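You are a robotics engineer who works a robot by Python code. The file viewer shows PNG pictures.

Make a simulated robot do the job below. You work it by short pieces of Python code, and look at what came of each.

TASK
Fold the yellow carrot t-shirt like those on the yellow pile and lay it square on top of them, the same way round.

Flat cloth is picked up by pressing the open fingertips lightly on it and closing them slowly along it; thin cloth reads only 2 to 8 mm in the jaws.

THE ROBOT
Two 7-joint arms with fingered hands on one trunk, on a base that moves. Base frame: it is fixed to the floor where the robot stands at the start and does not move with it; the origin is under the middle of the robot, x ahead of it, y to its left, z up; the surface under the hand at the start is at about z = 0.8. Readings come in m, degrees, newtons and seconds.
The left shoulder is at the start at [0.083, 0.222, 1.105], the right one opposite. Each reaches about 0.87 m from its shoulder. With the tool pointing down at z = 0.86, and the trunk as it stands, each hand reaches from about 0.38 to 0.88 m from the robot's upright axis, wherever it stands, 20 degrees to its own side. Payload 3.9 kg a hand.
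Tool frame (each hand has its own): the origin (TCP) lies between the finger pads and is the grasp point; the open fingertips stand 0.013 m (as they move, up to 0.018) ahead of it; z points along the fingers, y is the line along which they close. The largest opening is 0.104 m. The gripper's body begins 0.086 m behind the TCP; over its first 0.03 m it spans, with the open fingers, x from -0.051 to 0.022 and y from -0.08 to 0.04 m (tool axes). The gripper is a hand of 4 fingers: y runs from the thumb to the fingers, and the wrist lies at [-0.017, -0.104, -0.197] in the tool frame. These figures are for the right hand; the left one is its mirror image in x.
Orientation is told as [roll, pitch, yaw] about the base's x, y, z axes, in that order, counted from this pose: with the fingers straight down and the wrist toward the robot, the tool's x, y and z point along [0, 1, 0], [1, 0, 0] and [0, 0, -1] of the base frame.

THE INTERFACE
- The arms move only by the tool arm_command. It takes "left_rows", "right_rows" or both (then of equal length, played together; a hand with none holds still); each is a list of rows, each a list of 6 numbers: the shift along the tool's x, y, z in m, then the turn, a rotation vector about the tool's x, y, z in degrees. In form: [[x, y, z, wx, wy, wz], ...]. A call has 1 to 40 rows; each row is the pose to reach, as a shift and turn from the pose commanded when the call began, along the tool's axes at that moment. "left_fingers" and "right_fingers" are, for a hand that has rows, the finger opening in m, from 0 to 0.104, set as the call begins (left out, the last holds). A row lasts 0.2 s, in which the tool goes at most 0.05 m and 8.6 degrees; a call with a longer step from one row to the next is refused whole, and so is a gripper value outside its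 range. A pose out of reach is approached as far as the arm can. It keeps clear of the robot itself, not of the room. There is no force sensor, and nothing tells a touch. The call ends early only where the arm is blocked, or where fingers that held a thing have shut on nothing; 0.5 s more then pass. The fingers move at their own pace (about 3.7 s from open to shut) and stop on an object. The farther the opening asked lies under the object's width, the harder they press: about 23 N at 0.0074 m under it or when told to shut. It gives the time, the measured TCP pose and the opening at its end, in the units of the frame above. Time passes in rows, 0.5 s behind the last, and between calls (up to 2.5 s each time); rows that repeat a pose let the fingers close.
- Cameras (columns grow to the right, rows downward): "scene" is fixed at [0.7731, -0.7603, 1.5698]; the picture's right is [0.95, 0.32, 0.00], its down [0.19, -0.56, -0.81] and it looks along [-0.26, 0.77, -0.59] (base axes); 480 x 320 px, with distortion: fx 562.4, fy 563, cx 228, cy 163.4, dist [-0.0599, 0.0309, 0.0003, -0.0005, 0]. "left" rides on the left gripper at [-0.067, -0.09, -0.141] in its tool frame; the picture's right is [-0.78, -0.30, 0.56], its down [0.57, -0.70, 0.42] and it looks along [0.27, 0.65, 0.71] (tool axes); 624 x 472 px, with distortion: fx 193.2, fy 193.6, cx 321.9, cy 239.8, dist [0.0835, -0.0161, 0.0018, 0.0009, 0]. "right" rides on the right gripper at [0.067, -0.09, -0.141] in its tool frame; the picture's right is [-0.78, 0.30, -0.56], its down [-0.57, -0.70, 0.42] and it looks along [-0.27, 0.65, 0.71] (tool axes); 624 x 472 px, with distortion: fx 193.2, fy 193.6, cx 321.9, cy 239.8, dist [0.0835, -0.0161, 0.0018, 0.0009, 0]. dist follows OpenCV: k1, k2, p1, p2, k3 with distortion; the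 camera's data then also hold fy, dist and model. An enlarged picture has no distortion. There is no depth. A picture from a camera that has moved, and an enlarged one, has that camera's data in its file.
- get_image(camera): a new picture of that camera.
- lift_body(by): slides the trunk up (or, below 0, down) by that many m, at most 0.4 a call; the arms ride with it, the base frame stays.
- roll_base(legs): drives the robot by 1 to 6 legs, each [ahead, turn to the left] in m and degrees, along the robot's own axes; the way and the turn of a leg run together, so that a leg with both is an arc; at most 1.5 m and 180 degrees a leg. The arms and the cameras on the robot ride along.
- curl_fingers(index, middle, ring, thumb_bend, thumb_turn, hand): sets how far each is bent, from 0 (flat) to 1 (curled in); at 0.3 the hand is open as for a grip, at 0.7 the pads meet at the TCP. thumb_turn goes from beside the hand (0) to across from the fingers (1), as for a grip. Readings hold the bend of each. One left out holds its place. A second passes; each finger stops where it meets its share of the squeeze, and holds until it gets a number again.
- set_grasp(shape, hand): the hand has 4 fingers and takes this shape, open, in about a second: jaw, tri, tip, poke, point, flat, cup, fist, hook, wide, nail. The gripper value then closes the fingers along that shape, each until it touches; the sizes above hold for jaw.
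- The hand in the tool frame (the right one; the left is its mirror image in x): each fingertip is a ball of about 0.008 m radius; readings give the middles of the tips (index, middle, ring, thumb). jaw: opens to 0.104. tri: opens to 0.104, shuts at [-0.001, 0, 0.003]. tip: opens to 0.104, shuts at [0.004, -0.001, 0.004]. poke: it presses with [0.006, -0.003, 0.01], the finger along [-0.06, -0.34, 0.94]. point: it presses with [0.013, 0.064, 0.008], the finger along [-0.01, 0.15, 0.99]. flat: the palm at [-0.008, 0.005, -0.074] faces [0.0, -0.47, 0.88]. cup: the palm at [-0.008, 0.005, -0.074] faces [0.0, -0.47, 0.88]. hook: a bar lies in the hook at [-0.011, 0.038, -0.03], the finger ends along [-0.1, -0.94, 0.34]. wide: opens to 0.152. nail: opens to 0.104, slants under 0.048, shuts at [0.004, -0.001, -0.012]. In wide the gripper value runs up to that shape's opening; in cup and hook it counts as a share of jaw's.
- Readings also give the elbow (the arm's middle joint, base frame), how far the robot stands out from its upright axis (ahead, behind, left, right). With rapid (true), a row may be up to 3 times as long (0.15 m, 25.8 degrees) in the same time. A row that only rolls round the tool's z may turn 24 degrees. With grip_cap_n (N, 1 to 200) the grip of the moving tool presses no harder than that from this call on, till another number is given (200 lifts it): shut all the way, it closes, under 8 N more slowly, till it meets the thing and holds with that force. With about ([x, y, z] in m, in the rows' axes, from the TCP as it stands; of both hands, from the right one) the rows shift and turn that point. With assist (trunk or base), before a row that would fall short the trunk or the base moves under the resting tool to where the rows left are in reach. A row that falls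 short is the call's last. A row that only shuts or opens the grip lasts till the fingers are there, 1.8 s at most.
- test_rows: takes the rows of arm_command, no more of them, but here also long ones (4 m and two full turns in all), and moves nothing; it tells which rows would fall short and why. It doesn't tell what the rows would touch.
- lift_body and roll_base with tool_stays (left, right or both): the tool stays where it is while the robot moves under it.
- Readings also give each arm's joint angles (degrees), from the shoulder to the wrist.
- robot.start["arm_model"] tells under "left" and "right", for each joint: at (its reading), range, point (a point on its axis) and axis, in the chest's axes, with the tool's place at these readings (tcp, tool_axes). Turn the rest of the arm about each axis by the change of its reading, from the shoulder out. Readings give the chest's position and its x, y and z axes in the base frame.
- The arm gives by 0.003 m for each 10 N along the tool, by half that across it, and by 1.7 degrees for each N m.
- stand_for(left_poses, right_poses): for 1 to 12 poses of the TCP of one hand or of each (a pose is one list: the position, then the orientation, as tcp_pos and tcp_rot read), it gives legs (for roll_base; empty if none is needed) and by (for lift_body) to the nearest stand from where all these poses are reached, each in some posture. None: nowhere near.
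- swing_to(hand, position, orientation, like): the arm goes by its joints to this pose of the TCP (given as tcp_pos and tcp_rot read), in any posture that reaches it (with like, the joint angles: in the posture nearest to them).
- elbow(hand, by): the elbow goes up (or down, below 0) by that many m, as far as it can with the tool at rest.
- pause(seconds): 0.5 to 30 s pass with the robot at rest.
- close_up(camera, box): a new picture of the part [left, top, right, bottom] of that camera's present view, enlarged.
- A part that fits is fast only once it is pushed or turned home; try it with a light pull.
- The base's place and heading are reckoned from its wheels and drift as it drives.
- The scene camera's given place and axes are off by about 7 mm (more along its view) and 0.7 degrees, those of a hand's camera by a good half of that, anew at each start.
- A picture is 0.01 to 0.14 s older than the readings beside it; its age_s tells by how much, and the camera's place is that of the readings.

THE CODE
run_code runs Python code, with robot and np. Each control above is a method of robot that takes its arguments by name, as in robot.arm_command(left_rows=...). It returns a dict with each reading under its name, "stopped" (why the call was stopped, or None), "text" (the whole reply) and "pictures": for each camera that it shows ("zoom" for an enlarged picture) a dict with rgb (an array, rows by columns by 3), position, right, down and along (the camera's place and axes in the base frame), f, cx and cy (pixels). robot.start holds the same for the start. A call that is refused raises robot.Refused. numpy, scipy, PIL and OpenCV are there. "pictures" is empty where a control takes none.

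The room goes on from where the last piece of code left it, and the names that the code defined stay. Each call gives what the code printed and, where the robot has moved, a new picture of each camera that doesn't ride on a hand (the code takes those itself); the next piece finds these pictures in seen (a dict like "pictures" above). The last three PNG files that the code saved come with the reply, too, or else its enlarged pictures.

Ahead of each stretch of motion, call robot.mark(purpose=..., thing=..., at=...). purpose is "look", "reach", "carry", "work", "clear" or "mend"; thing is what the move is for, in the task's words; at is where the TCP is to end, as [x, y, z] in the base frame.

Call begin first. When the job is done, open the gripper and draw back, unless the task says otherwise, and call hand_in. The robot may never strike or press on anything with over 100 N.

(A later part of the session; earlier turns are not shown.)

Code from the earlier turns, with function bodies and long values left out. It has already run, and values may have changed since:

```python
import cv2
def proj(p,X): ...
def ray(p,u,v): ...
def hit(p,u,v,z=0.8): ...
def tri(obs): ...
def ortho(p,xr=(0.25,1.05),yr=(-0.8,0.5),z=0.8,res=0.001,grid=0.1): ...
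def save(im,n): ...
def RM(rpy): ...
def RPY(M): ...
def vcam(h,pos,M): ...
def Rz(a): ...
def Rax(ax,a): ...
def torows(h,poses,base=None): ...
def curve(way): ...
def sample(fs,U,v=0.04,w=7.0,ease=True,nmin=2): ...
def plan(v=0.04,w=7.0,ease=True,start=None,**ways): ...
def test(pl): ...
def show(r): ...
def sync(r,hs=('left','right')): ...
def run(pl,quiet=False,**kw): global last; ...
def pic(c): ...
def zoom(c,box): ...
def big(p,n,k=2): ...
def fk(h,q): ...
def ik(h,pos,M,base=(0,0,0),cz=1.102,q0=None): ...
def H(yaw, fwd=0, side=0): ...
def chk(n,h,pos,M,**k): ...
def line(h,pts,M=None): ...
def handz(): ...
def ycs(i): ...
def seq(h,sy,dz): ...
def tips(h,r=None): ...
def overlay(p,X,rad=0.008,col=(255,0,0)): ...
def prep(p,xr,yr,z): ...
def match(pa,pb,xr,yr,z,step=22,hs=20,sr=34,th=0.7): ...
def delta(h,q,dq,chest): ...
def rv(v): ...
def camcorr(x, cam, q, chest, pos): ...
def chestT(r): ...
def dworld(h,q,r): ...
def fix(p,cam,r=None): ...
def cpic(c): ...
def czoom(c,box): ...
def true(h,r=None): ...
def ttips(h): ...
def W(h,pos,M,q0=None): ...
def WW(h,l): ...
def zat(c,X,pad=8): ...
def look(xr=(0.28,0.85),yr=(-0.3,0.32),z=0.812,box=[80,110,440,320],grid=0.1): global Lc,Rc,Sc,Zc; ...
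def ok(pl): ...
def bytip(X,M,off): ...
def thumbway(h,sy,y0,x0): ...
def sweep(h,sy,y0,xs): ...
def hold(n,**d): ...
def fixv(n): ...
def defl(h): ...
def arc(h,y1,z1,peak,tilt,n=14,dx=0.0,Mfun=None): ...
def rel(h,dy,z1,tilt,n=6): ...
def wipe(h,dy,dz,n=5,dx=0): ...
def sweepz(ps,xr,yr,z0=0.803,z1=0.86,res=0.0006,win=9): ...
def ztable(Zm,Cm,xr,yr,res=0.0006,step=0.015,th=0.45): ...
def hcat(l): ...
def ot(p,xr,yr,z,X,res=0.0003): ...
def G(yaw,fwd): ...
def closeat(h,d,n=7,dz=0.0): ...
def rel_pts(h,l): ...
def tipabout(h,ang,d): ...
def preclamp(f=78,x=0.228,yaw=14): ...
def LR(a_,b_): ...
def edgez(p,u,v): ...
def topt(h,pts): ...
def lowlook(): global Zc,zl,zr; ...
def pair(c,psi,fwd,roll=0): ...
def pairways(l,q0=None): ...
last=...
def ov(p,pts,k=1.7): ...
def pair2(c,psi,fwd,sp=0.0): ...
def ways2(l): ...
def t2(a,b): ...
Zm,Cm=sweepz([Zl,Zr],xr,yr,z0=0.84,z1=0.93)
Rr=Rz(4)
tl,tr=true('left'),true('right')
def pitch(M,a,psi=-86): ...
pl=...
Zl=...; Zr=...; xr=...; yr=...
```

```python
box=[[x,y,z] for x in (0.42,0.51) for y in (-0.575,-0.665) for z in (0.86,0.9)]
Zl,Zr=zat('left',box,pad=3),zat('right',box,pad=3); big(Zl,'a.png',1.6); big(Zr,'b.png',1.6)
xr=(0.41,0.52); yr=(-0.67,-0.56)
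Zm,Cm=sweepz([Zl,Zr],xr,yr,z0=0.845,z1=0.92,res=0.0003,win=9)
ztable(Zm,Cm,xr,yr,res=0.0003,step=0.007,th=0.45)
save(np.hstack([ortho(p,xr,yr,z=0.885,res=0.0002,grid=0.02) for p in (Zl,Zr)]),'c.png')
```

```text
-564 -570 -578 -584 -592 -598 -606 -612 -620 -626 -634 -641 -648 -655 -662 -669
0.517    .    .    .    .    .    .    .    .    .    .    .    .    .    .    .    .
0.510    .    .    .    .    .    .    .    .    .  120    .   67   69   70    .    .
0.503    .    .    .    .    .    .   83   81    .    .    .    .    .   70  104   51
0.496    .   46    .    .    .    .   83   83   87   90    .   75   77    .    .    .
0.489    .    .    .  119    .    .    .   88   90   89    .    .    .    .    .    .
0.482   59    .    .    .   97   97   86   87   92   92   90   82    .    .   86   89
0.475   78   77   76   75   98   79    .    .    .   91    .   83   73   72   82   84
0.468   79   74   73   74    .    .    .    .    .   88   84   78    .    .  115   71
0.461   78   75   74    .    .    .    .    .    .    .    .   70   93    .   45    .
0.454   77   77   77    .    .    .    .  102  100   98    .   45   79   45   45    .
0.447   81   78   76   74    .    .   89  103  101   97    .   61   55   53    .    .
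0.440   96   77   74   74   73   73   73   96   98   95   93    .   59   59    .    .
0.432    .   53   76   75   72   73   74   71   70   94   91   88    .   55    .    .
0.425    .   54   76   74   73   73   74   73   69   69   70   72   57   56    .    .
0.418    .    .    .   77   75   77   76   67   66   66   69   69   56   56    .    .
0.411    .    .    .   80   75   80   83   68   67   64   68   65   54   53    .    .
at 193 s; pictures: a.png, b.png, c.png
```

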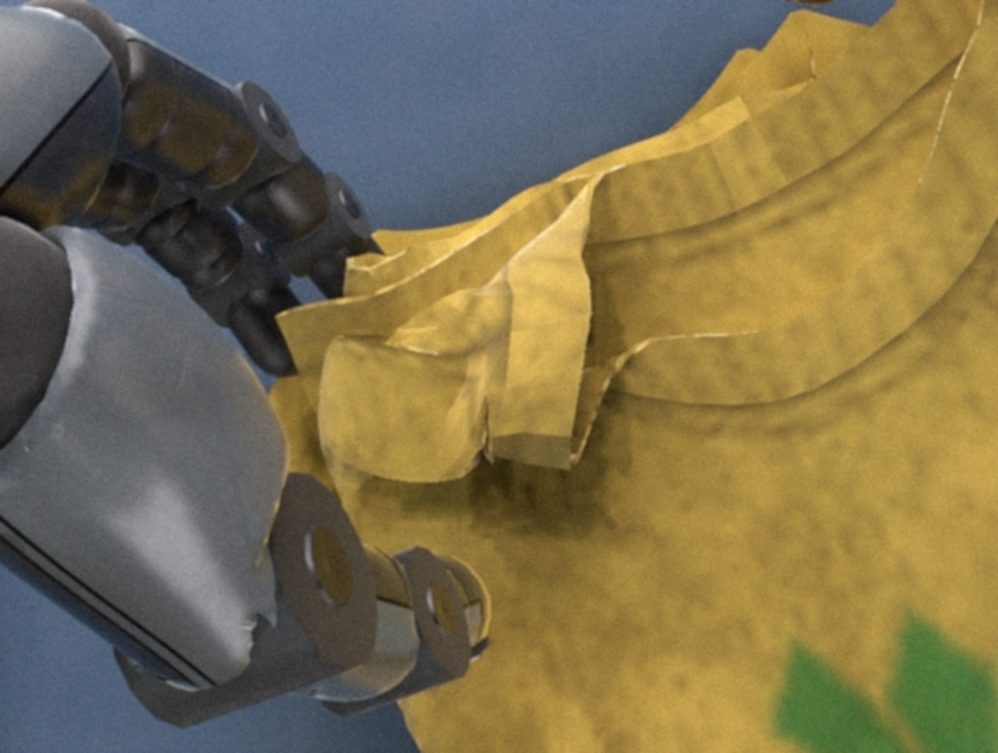

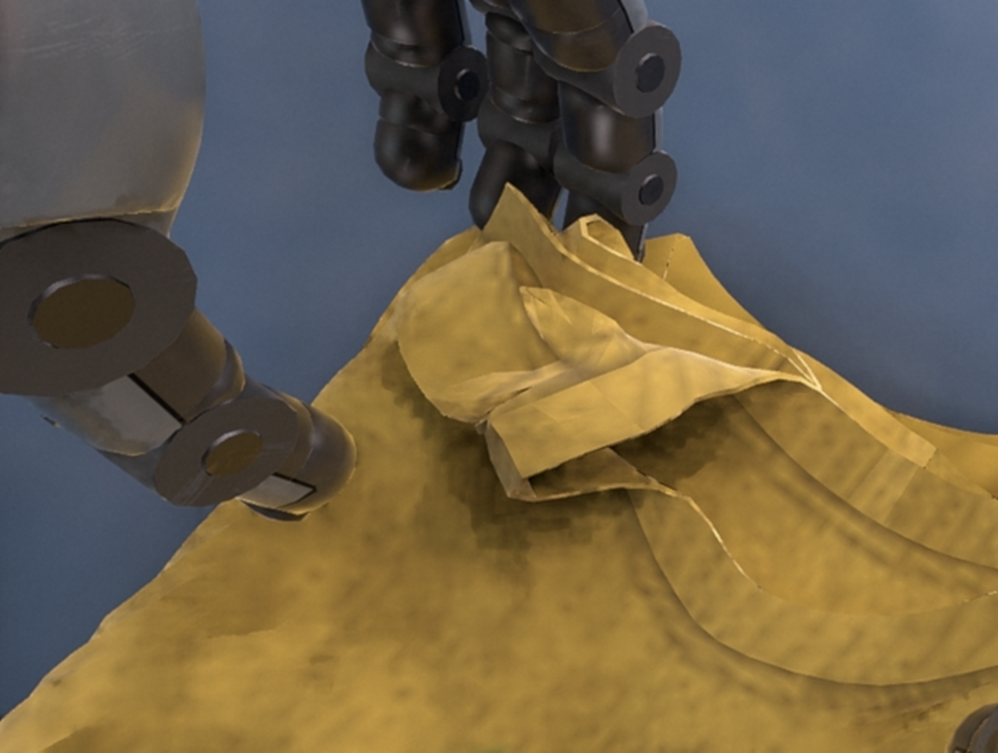

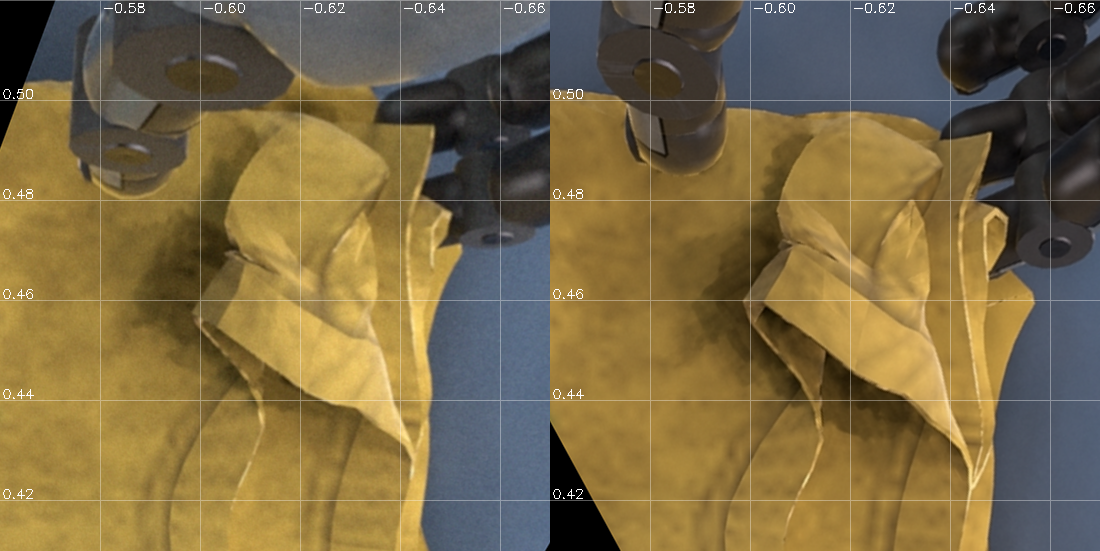

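```python
k=1.6
print('tip',t2((570,468),(520,498)),'seam',t2((488,458),(482,425)),'hemcorner',t2((277,314),(507,183)))
tl,tr=true('left'),true('right')
off=np.array(last['left_fingertips'][3])+[0,-0.006,0]; print(off)
P=[([0.471,-0.585,0.8875],22),([0.469,-0.618,0.8835],27),([0.470,-0.655,0.881],30),([0.472,-0.69,0.888],30)]
wl=[W('left',*bytip(np.array(X),pitch(tl[1],a),off)) for X,a in P]
wr=[W('right',tr[0]+d,Rz(a)@tr[1]) for d,a in (([-0.005,-0.008,0.025],0),([-0.02,-0.005,0.055],0),([-0.035,0.005,0.075],0),([-0.045,0.015,0.085],0))]
pl=plan(v=0.013,w=5.0,left=wl,right=wr); ok(pl)
fo=np.array(last['left_fingertips'][0])+[0,0.006,0]
for p,M in pl['left']: print(np.round(p+M@off,3),np.round(p+M@fo,3))
```

```text
tip (array([ 0.4575, -0.599 ,  0.8857]), np.float64(0.5)) seam (array([ 0.4696, -0.6068,  0.8878]), np.float64(0.8)) hemcorner (array([ 0.4959, -0.6479,  0.8806]), np.float64(0.4))
[-0.0001 -0.0394  0.0034]
15 rows ok
[ 0.481 -0.584  0.904] [ 0.475 -0.654  0.87 ]
[ 0.478 -0.583  0.9  ] [ 0.472 -0.656  0.871]
[ 0.474 -0.583  0.896] [ 0.468 -0.658  0.872]
[ 0.471 -0.584  0.891] [ 0.465 -0.66   0.874]
[ 0.469 -0.585  0.887] [ 0.464 -0.662  0.877]
[ 0.468 -0.59   0.885] [ 0.462 -0.668  0.878]
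[ 0.467 -0.602  0.883] [ 0.461 -0.68   0.879]
[ 0.467 -0.615  0.882] [ 0.461 -0.693  0.88 ]
[ 0.467 -0.628  0.881] [ 0.461 -0.706  0.881]
[ 0.467 -0.64   0.88 ] [ 0.462 -0.718  0.881]
[ 0.468 -0.653  0.879] [ 0.462 -0.731  0.881]
[ 0.468 -0.666  0.88 ] [ 0.462 -0.744  0.882]
[ 0.469 -0.678  0.882] [ 0.463 -0.756  0.885]
[ 0.469 -0.686  0.884] [ 0.464 -0.764  0.887]
[ 0.47  -0.69   0.886] [ 0.464 -0.768  0.888]
at 193 s; pictures: scene
```

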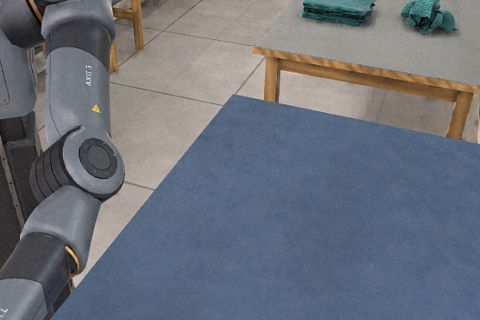

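```python
robot.mark(purpose='work',thing='yellow carrot t-shirt',at=[0.472,-0.73,0.89])
r=run(pl,left_fingers=0.06)
Lc,Rc=cpic('left'),cpic('right')
for h in ('left','right'): print(h,true(h)[0],np.round(ttips(h),3))
box=[[x,y,z] for x in (0.33,0.52) for y in (-0.43,-0.68) for z in (0.85,0.89)]
Zl,Zr=zat('left',box),zat('right',box); big(Zl,'b.png',1.6); big(Zr,'c.png',1.6)
xr=(0.28,0.56); yr=(-0.70,-0.38)
save(np.hstack([ortho(p,xr,yr,z=0.875,res=0.0005,grid=0.05) for p in (Lc,Rc)]),'a.png')
```

```text
left [ 0.4723 -0.73    0.8896] [-7.7, -1.1, -86.8] w 0.0578 err mm [-0.2 -0.7 -0.2] J [58.7, 5.5, -39.0, 39.0, 49.5, -46.1, -0.3]
right [ 0.3173 -0.6217  0.9784] [16.6, 31.9, -85.4] w 0.0475 err mm [-0.1 -0.5  0.1] J [69.0, 61.7, -79.9, 111.5, 73.5, -63.0, 107.9]
stopped: None | clock 196.9 | chest [0.0679, -0.1171, 1.2777] | base [0.0718, -0.1172, -54.9]
left [ 0.47491278 -0.73006794  0.89202725] [[ 0.466 -0.768  0.89 ]
 [ 0.487 -0.766  0.887]
 [ 0.511 -0.766  0.888]
 [ 0.472 -0.691  0.889]]
right [ 0.31682996 -0.62279796  0.97734338] [[ 0.33  -0.648  0.96 ]
 [ 0.309 -0.647  0.955]
 [ 0.288 -0.648  0.953]
 [ 0.315 -0.593  0.992]]
at 197 s; pictures: scene, b.png, c.png, a.png
```

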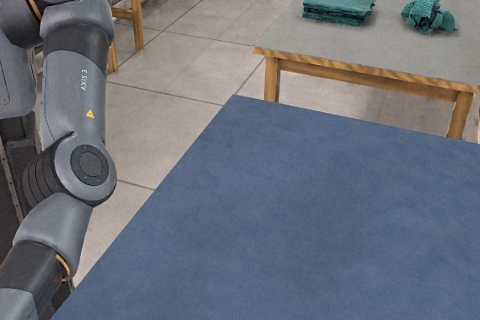

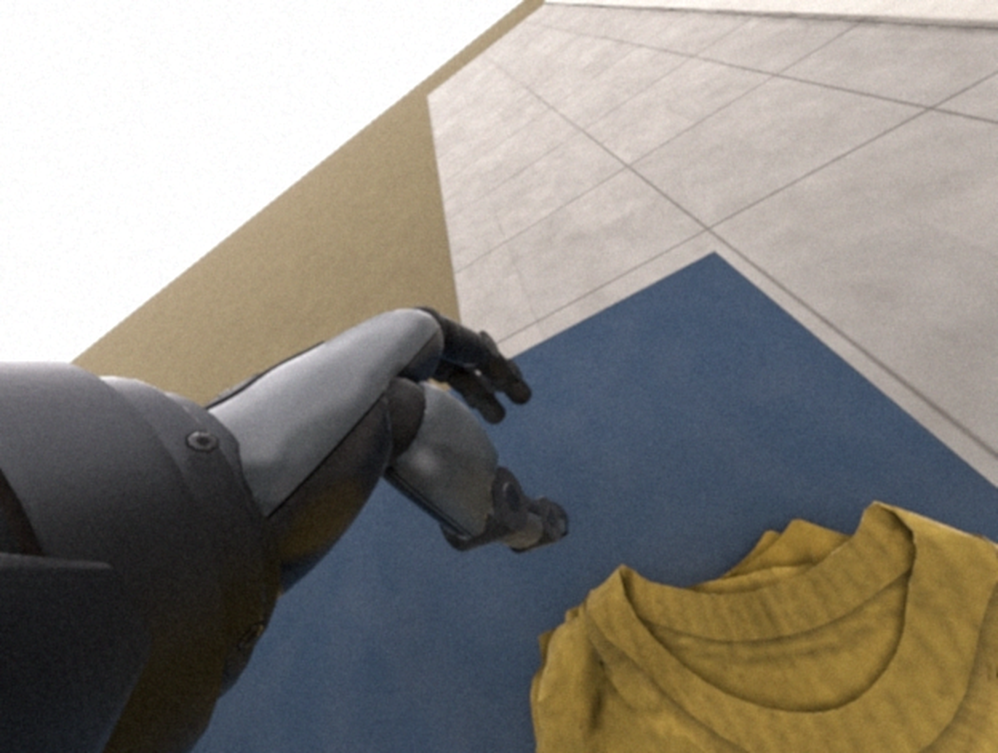

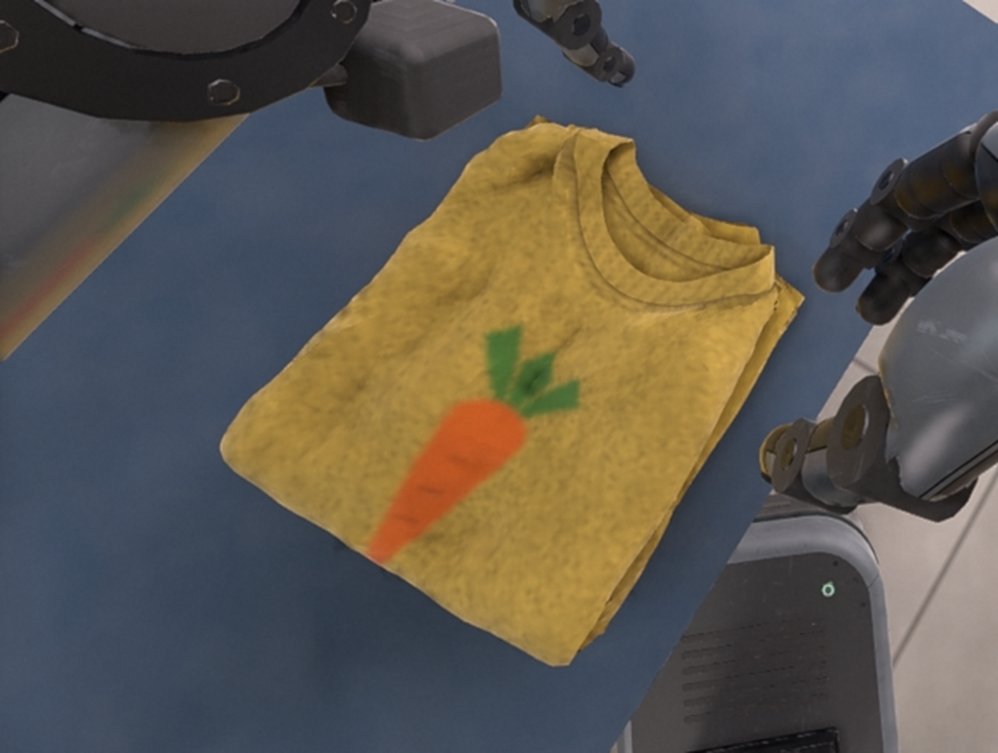

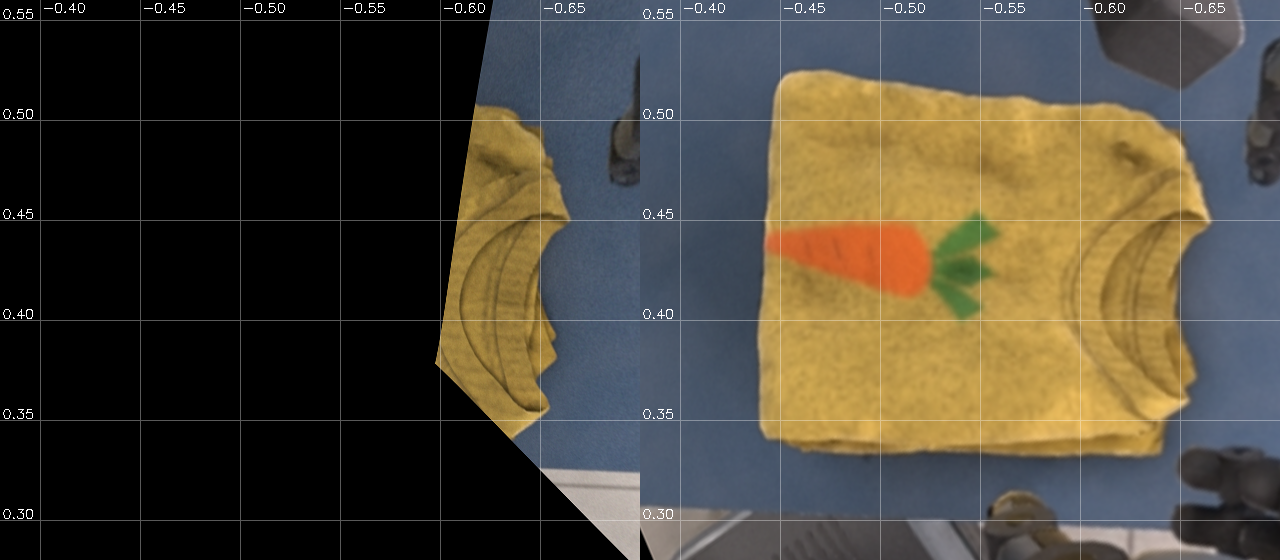

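```python
tl2=true('left')
pl=plan(v=0.03,w=6.0,left=[W('left',tl2[0]+[0.015,0.005,0.05],pitch(tl2[1],-5)),W('left',np.array([0.535,-0.625,1.0]),pitch(tl2[1],-27))])
if ok(pl):
    robot.mark(purpose='clear',thing='yellow carrot t-shirt',at=[0.535,-0.625,1.0])
    r=run(pl)
    Lc,Rc=cpic('left'),cpic('right')
    box=[[x,y,z] for x in (0.32,0.53) for y in (-0.42,-0.68) for z in (0.81,0.89)]
    Zl,Zr=zat('left',box,pad=2),zat('right',box,pad=2); big(Zl,'b.png',1.7); big(Zr,'c.png',1.7)
    xr=(0.28,0.56); yr=(-0.70,-0.38)
    save(np.hstack([ortho(p,xr,yr,z=0.875,res=0.0005,grid=0.05) for p in (Zl,Zr)]),'a.png')
    xr=(0.32,0.54); yr=(-0.68,-0.42)
    Zm,Cm=sweepz([Zl,Zr],xr,yr,z0=0.835,z1=0.92)
    ztable(Zm,Cm,xr,yr,th=0.4)
```

```text
9 rows ok
left [ 0.5335 -0.6262  0.9972] [-7.9, 25.6, -86.6] w 0.0581 err mm [-0.1 -0.7  0.1] J [65.6, 16.4, -34.1, 48.6, 54.1, -87.4, 2.9]
right [ 0.3176 -0.6216  0.9784] [16.6, 31.9, -85.4] w 0.0475 err mm [ 0.2 -0.4  0.1] J [69.1, 61.7, -79.9, 111.5, 73.5, -63.0, 107.8]
stopped: None | clock 199.2 | chest [0.0681, -0.1169, 1.2777] | base [0.0718, -0.1172, -54.9]
      -428 -442 -458 -473 -488 -503 -518 -533 -548 -563 -578 -593 -608 -623 -638 -653 -668
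0.533   97    .   82   86   87   84    .    .   70   67   60   55   54   51   46  118  118
0.518  114   80   82   86   88   84   84   82   70   67   58   55   54    .   52   58    .
0.503   65   67   74   87   87   85   85   84   83   82   80   78   79   80    .   65   62
0.488   64   67   75    .   91   90    .    .    .    .   82   80   82   83   81   76   65
0.473   57   59   71    .   92   90   91   89   84   82   81   81   82   83   85   87   86
0.458   63   64   74    .   95    .   95   91   89   83   82   81   80   79   81   81   81
0.443   62   63   77   91   95    .   97   89   88   86   82   81   77   74   77   69   69
0.427   59   60   56   87    .   89   86   85   83   84   81   76   75   72   73   70   69
0.412   65   66   81   82   83   86   85   85   84   83   82   66   66   61   62   41   36
0.397   68   68   85   89    .   87   86   87   89   92   89   91   92    .    .   35   35
0.382   61   66   86   93   93   89   88   90   92   97   95   94   94   89   89   56   54
0.367   67   68   85   97   97   95   93   95   98   99   98   96   95   92   92    .   47
0.352   71   73   95   97   96   93   94    .    .    .    .   85   86   93   87   85    .
0.337  100   96   97   97   80   80   83   84   80   79   74   68   66   66    .    .    .
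0.322   95    .    .   85   80   80   83  115  116  116  115  116   66   66   82    .    .
at 199 s; pictures: scene, b.png, c.png, a.png
```

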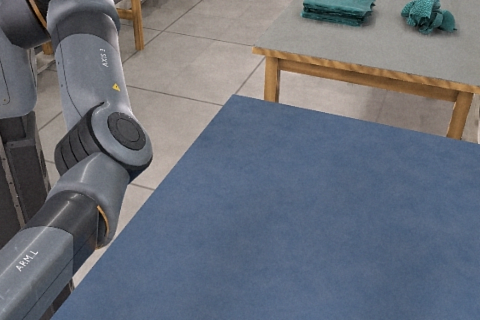

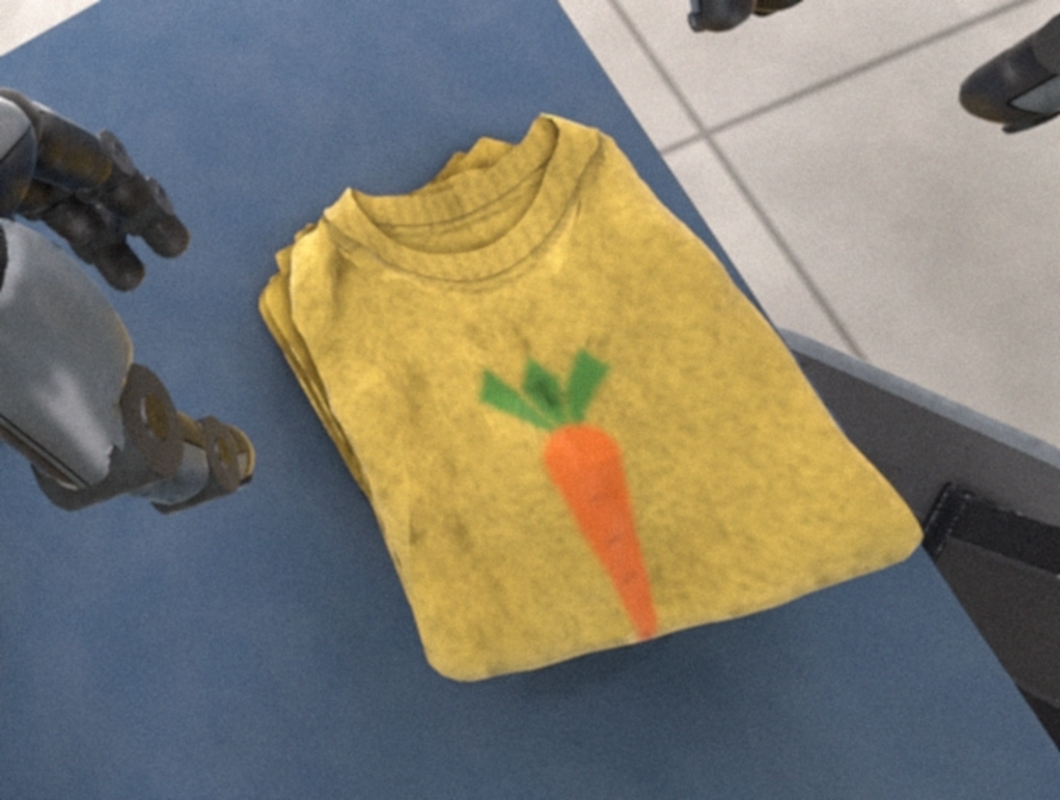

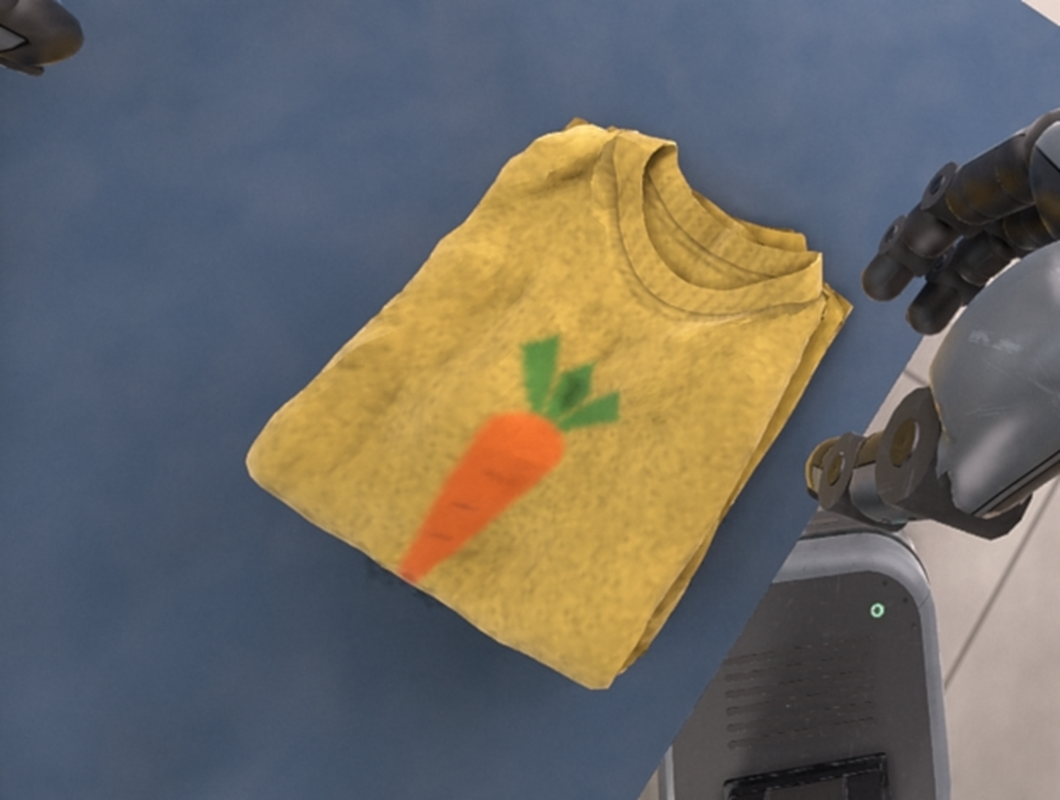

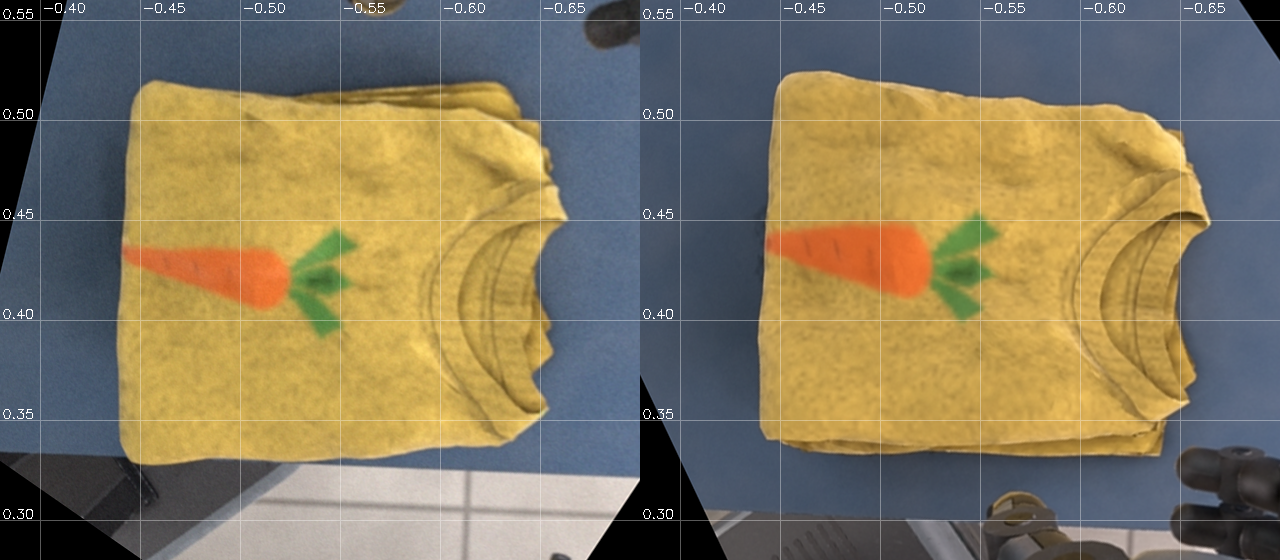

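```python
A=zat('right',[[x,y,z] for x in (0.32,0.37) for y in (-0.43,-0.67) for z in (0.82,0.9)],pad=2); big(A,'a.png',1.6)
B=zat('left',[[x,y,z] for x in (0.47,0.53) for y in (-0.43,-0.67) for z in (0.82,0.89)],pad=2); big(B,'b.png',1.6)
# outline against the pile's earlier top view (shifted by the measured drift)
xr=(0.28,0.56); yr=(-0.70,-0.38); res=0.0005
def mask(im):
    h=cv2.cvtColor(im,cv2.COLOR_RGB2HSV); m=((h[...,1]>90)&(h[...,0]<80)&(h[...,2]>70)).astype(np.uint8)
    m=cv2.morphologyEx(m,cv2.MORPH_CLOSE,np.ones((7,7))); n,l,s,_=cv2.connectedComponentsWithStats(m); return (l==1+np.argmax(s[1:,4])).astype(np.uint8)
m=mask(ortho(Zl,xr,yr,z=0.88,res=res,grid=0))&mask(ortho(Zr,xr,yr,z=0.88,res=res,grid=0))
c=max(cv2.findContours(m,cv2.RETR_EXTERNAL,cv2.CHAIN_APPROX_NONE)[0],key=len)
(u,v),(w_,h_),a=cv2.minAreaRect(c); print('shirt centre',xr[1]-v*res,yr[1]-u*res,'size',w_*res,h_*res,'angle',a)
o=ortho(fixv('R1'),(xr[0]-0.009,xr[1]-0.009),(yr[0]-0.004,yr[1]-0.004),z=0.857,res=res,grid=0)
cv2.drawContours(o,[c],-1,(255,0,0),1); save(cv2.resize(o,None,fx=1.5,fy=1.5),'c.png')
```

```text
shirt centre 0.41885180664062505 -0.5500339355468751 size 0.21431192016601563 0.18264018249511718 angle 5.245237827301025
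at 199 s; pictures: a.png, b.png, c.png
```

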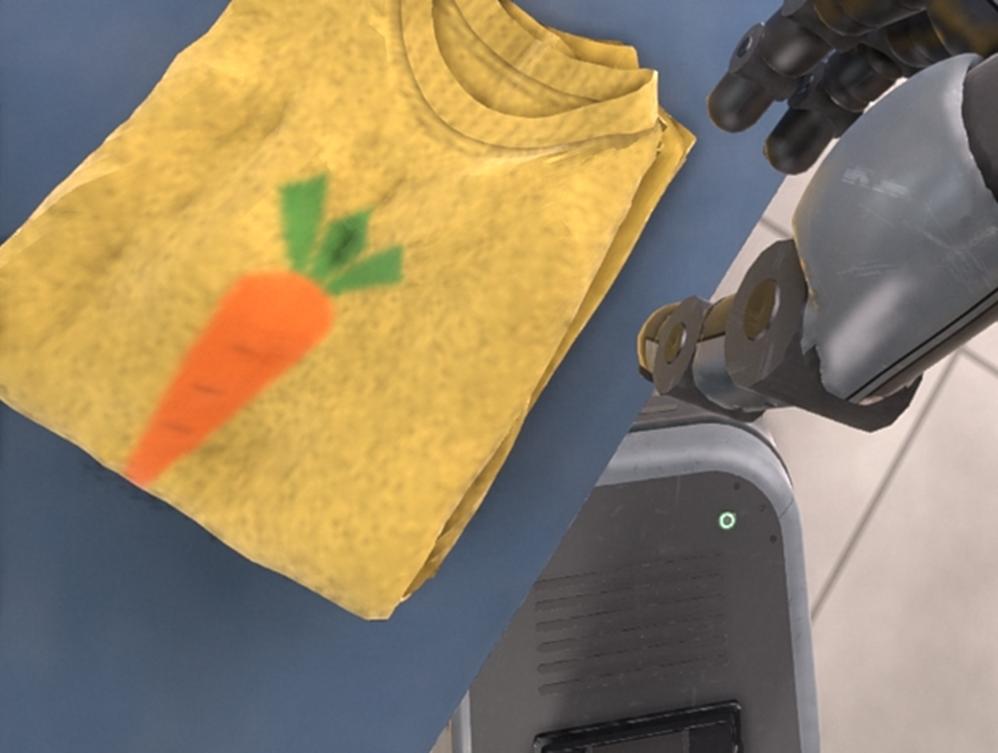

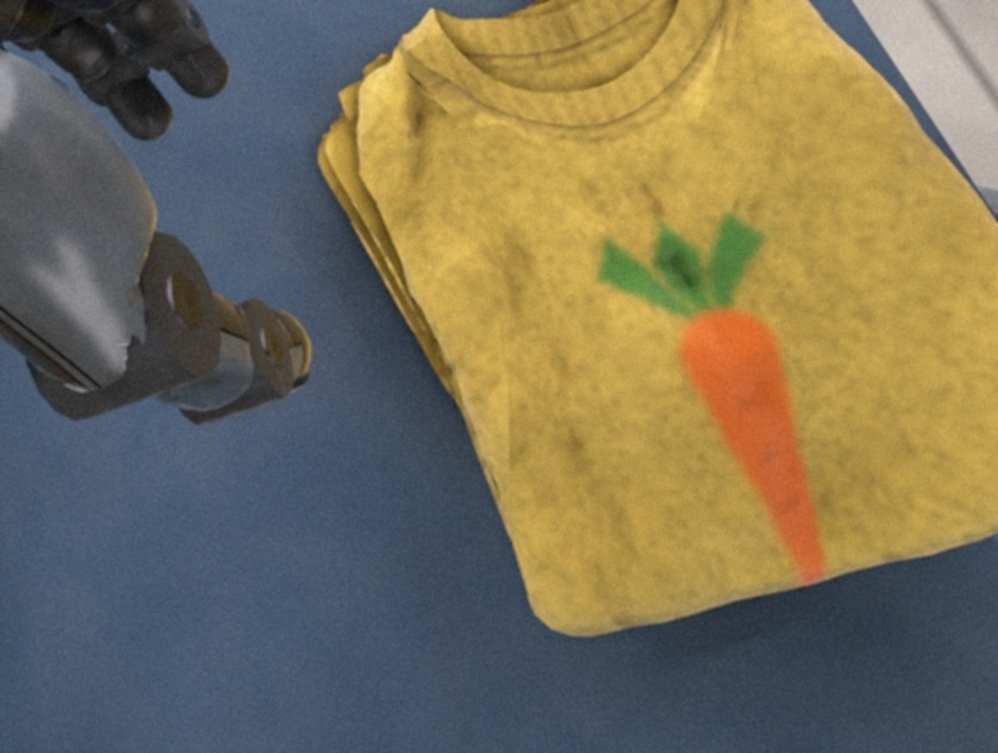

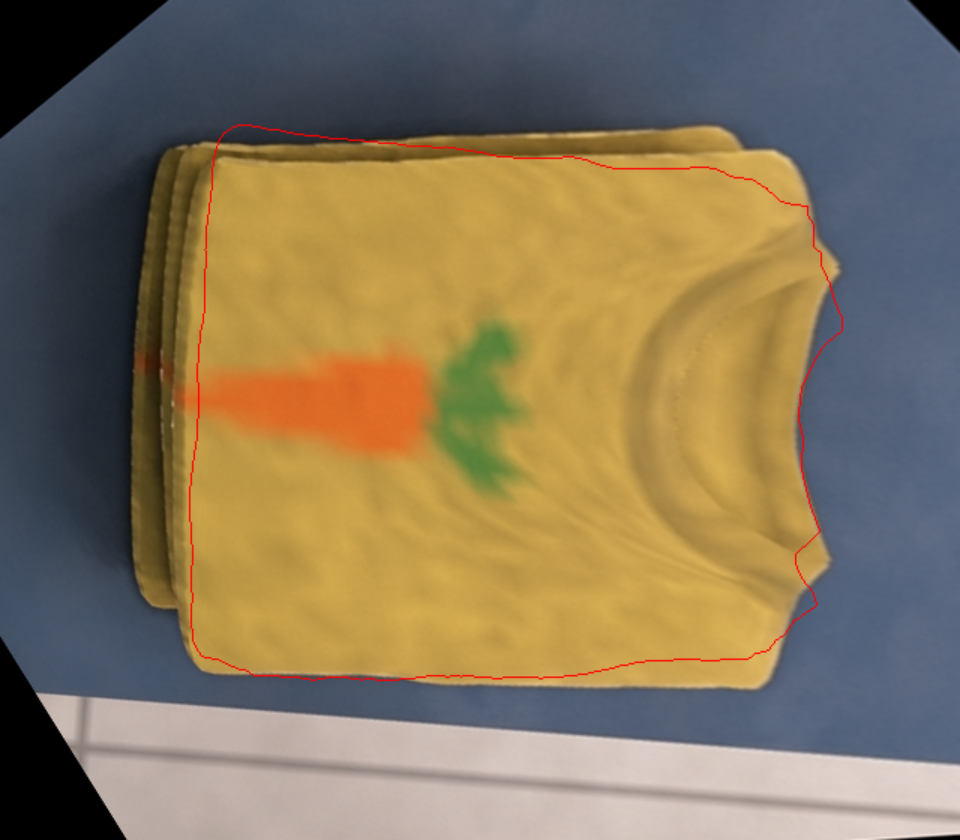

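```python
a,b=true('left'),true('right')
pl=plan(v=0.03,w=6.0,left=[W('left',np.array([0.55,-0.565,1.07]),pitch(a[1],8))],right=[W('right',np.array([0.285,-0.58,1.06]),pitch(b[1],12))])
if ok(pl):
    robot.mark(purpose='clear',thing='yellow carrot t-shirt',at=[0.55,-0.565,1.07])
    r=run(pl,left_fingers=0.09,right_fingers=0.09)
    Lc,Rc=cpic('left'),cpic('right')
    save(np.hstack([Lc['rgb'],Rc['rgb']]),'a.png')
    box=[[x,y,z] for x in (0.32,0.53) for y in (-0.42,-0.68) for z in (0.81,0.89)]
    Zl,Zr=zat('left',box,pad=2),zat('right',box,pad=2); big(Zl,'b.png',1.5); big(Zr,'c.png',1.5)
```

```text
6 rows ok
left [ 0.5487 -0.566   1.068 ] [-7.9, 17.5, -86.6] w 0.089 err mm [-0.4 -0.1  0.3] J [52.6, 30.3, -25.8, 82.9, 56.4, -95.5, 10.3]
right [ 0.2841 -0.5796  1.0599] [16.2, 19.9, -85.4] w 0.0907 err mm [-0.6 -0.3  0.1] J [74.4, 72.6, -77.9, 133.5, 65.0, -72.5, 120.8]
stopped: None | clock 200.9 | chest [0.0682, -0.1169, 1.2768] | base [0.0718, -0.1172, -54.9]
at 201 s; pictures: scene, a.png, b.png, c.png
```

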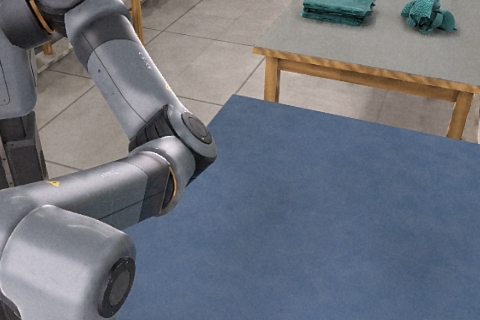

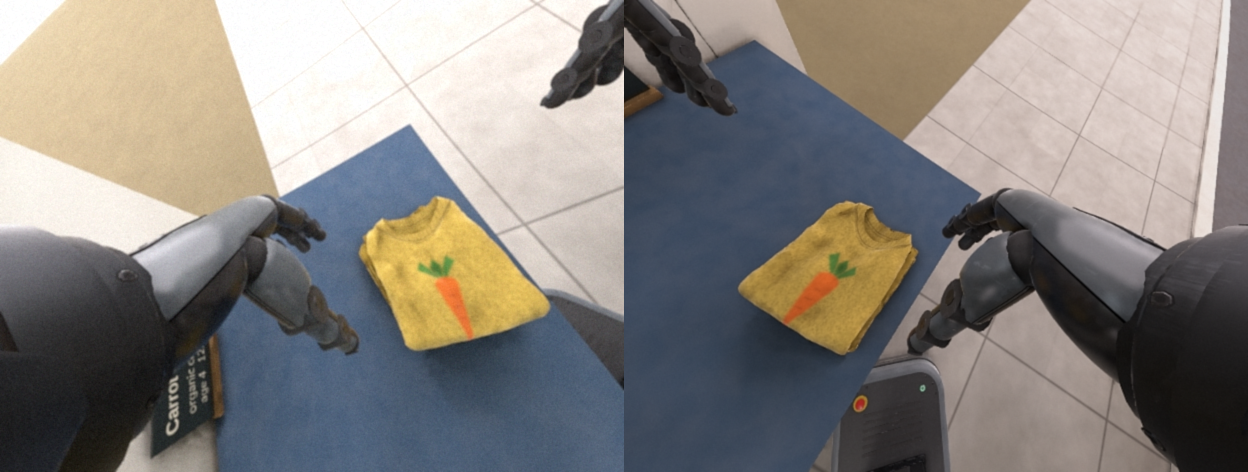

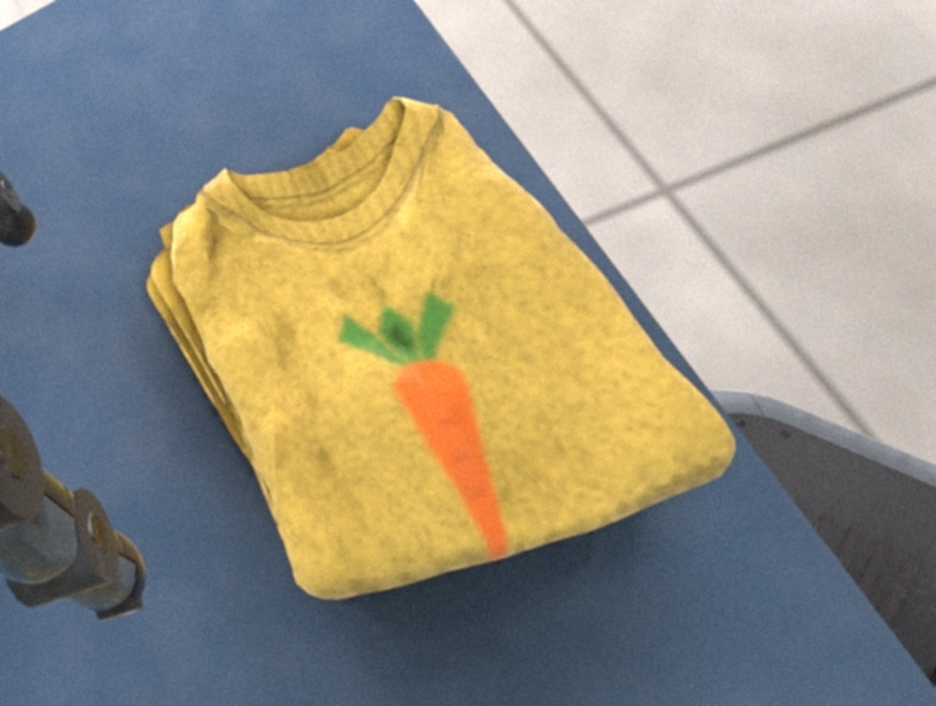

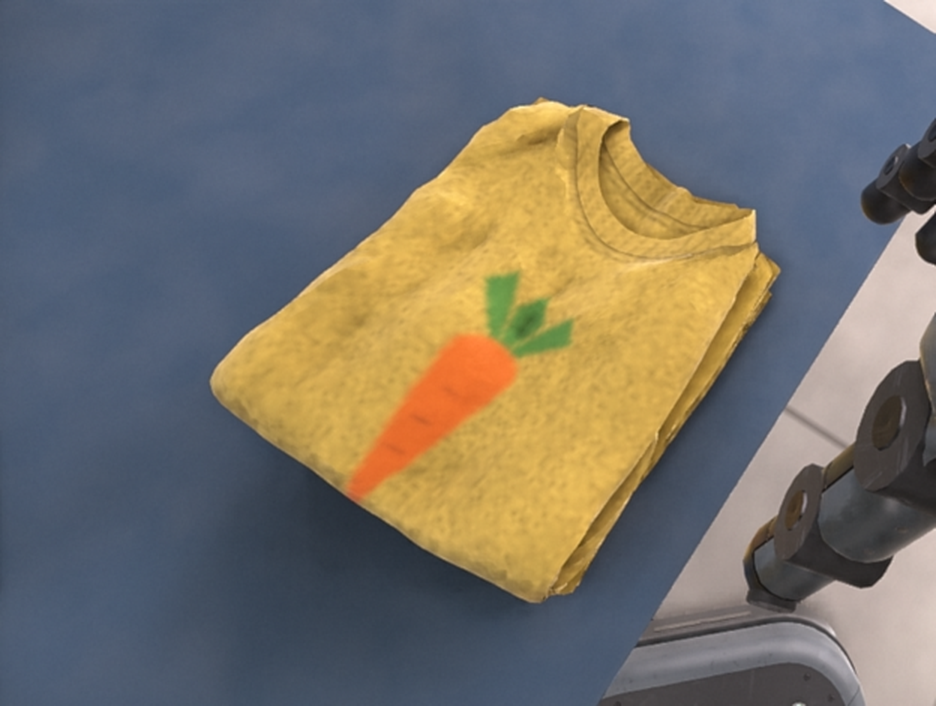

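Request:
hand_in()

```text
Handed in.
```

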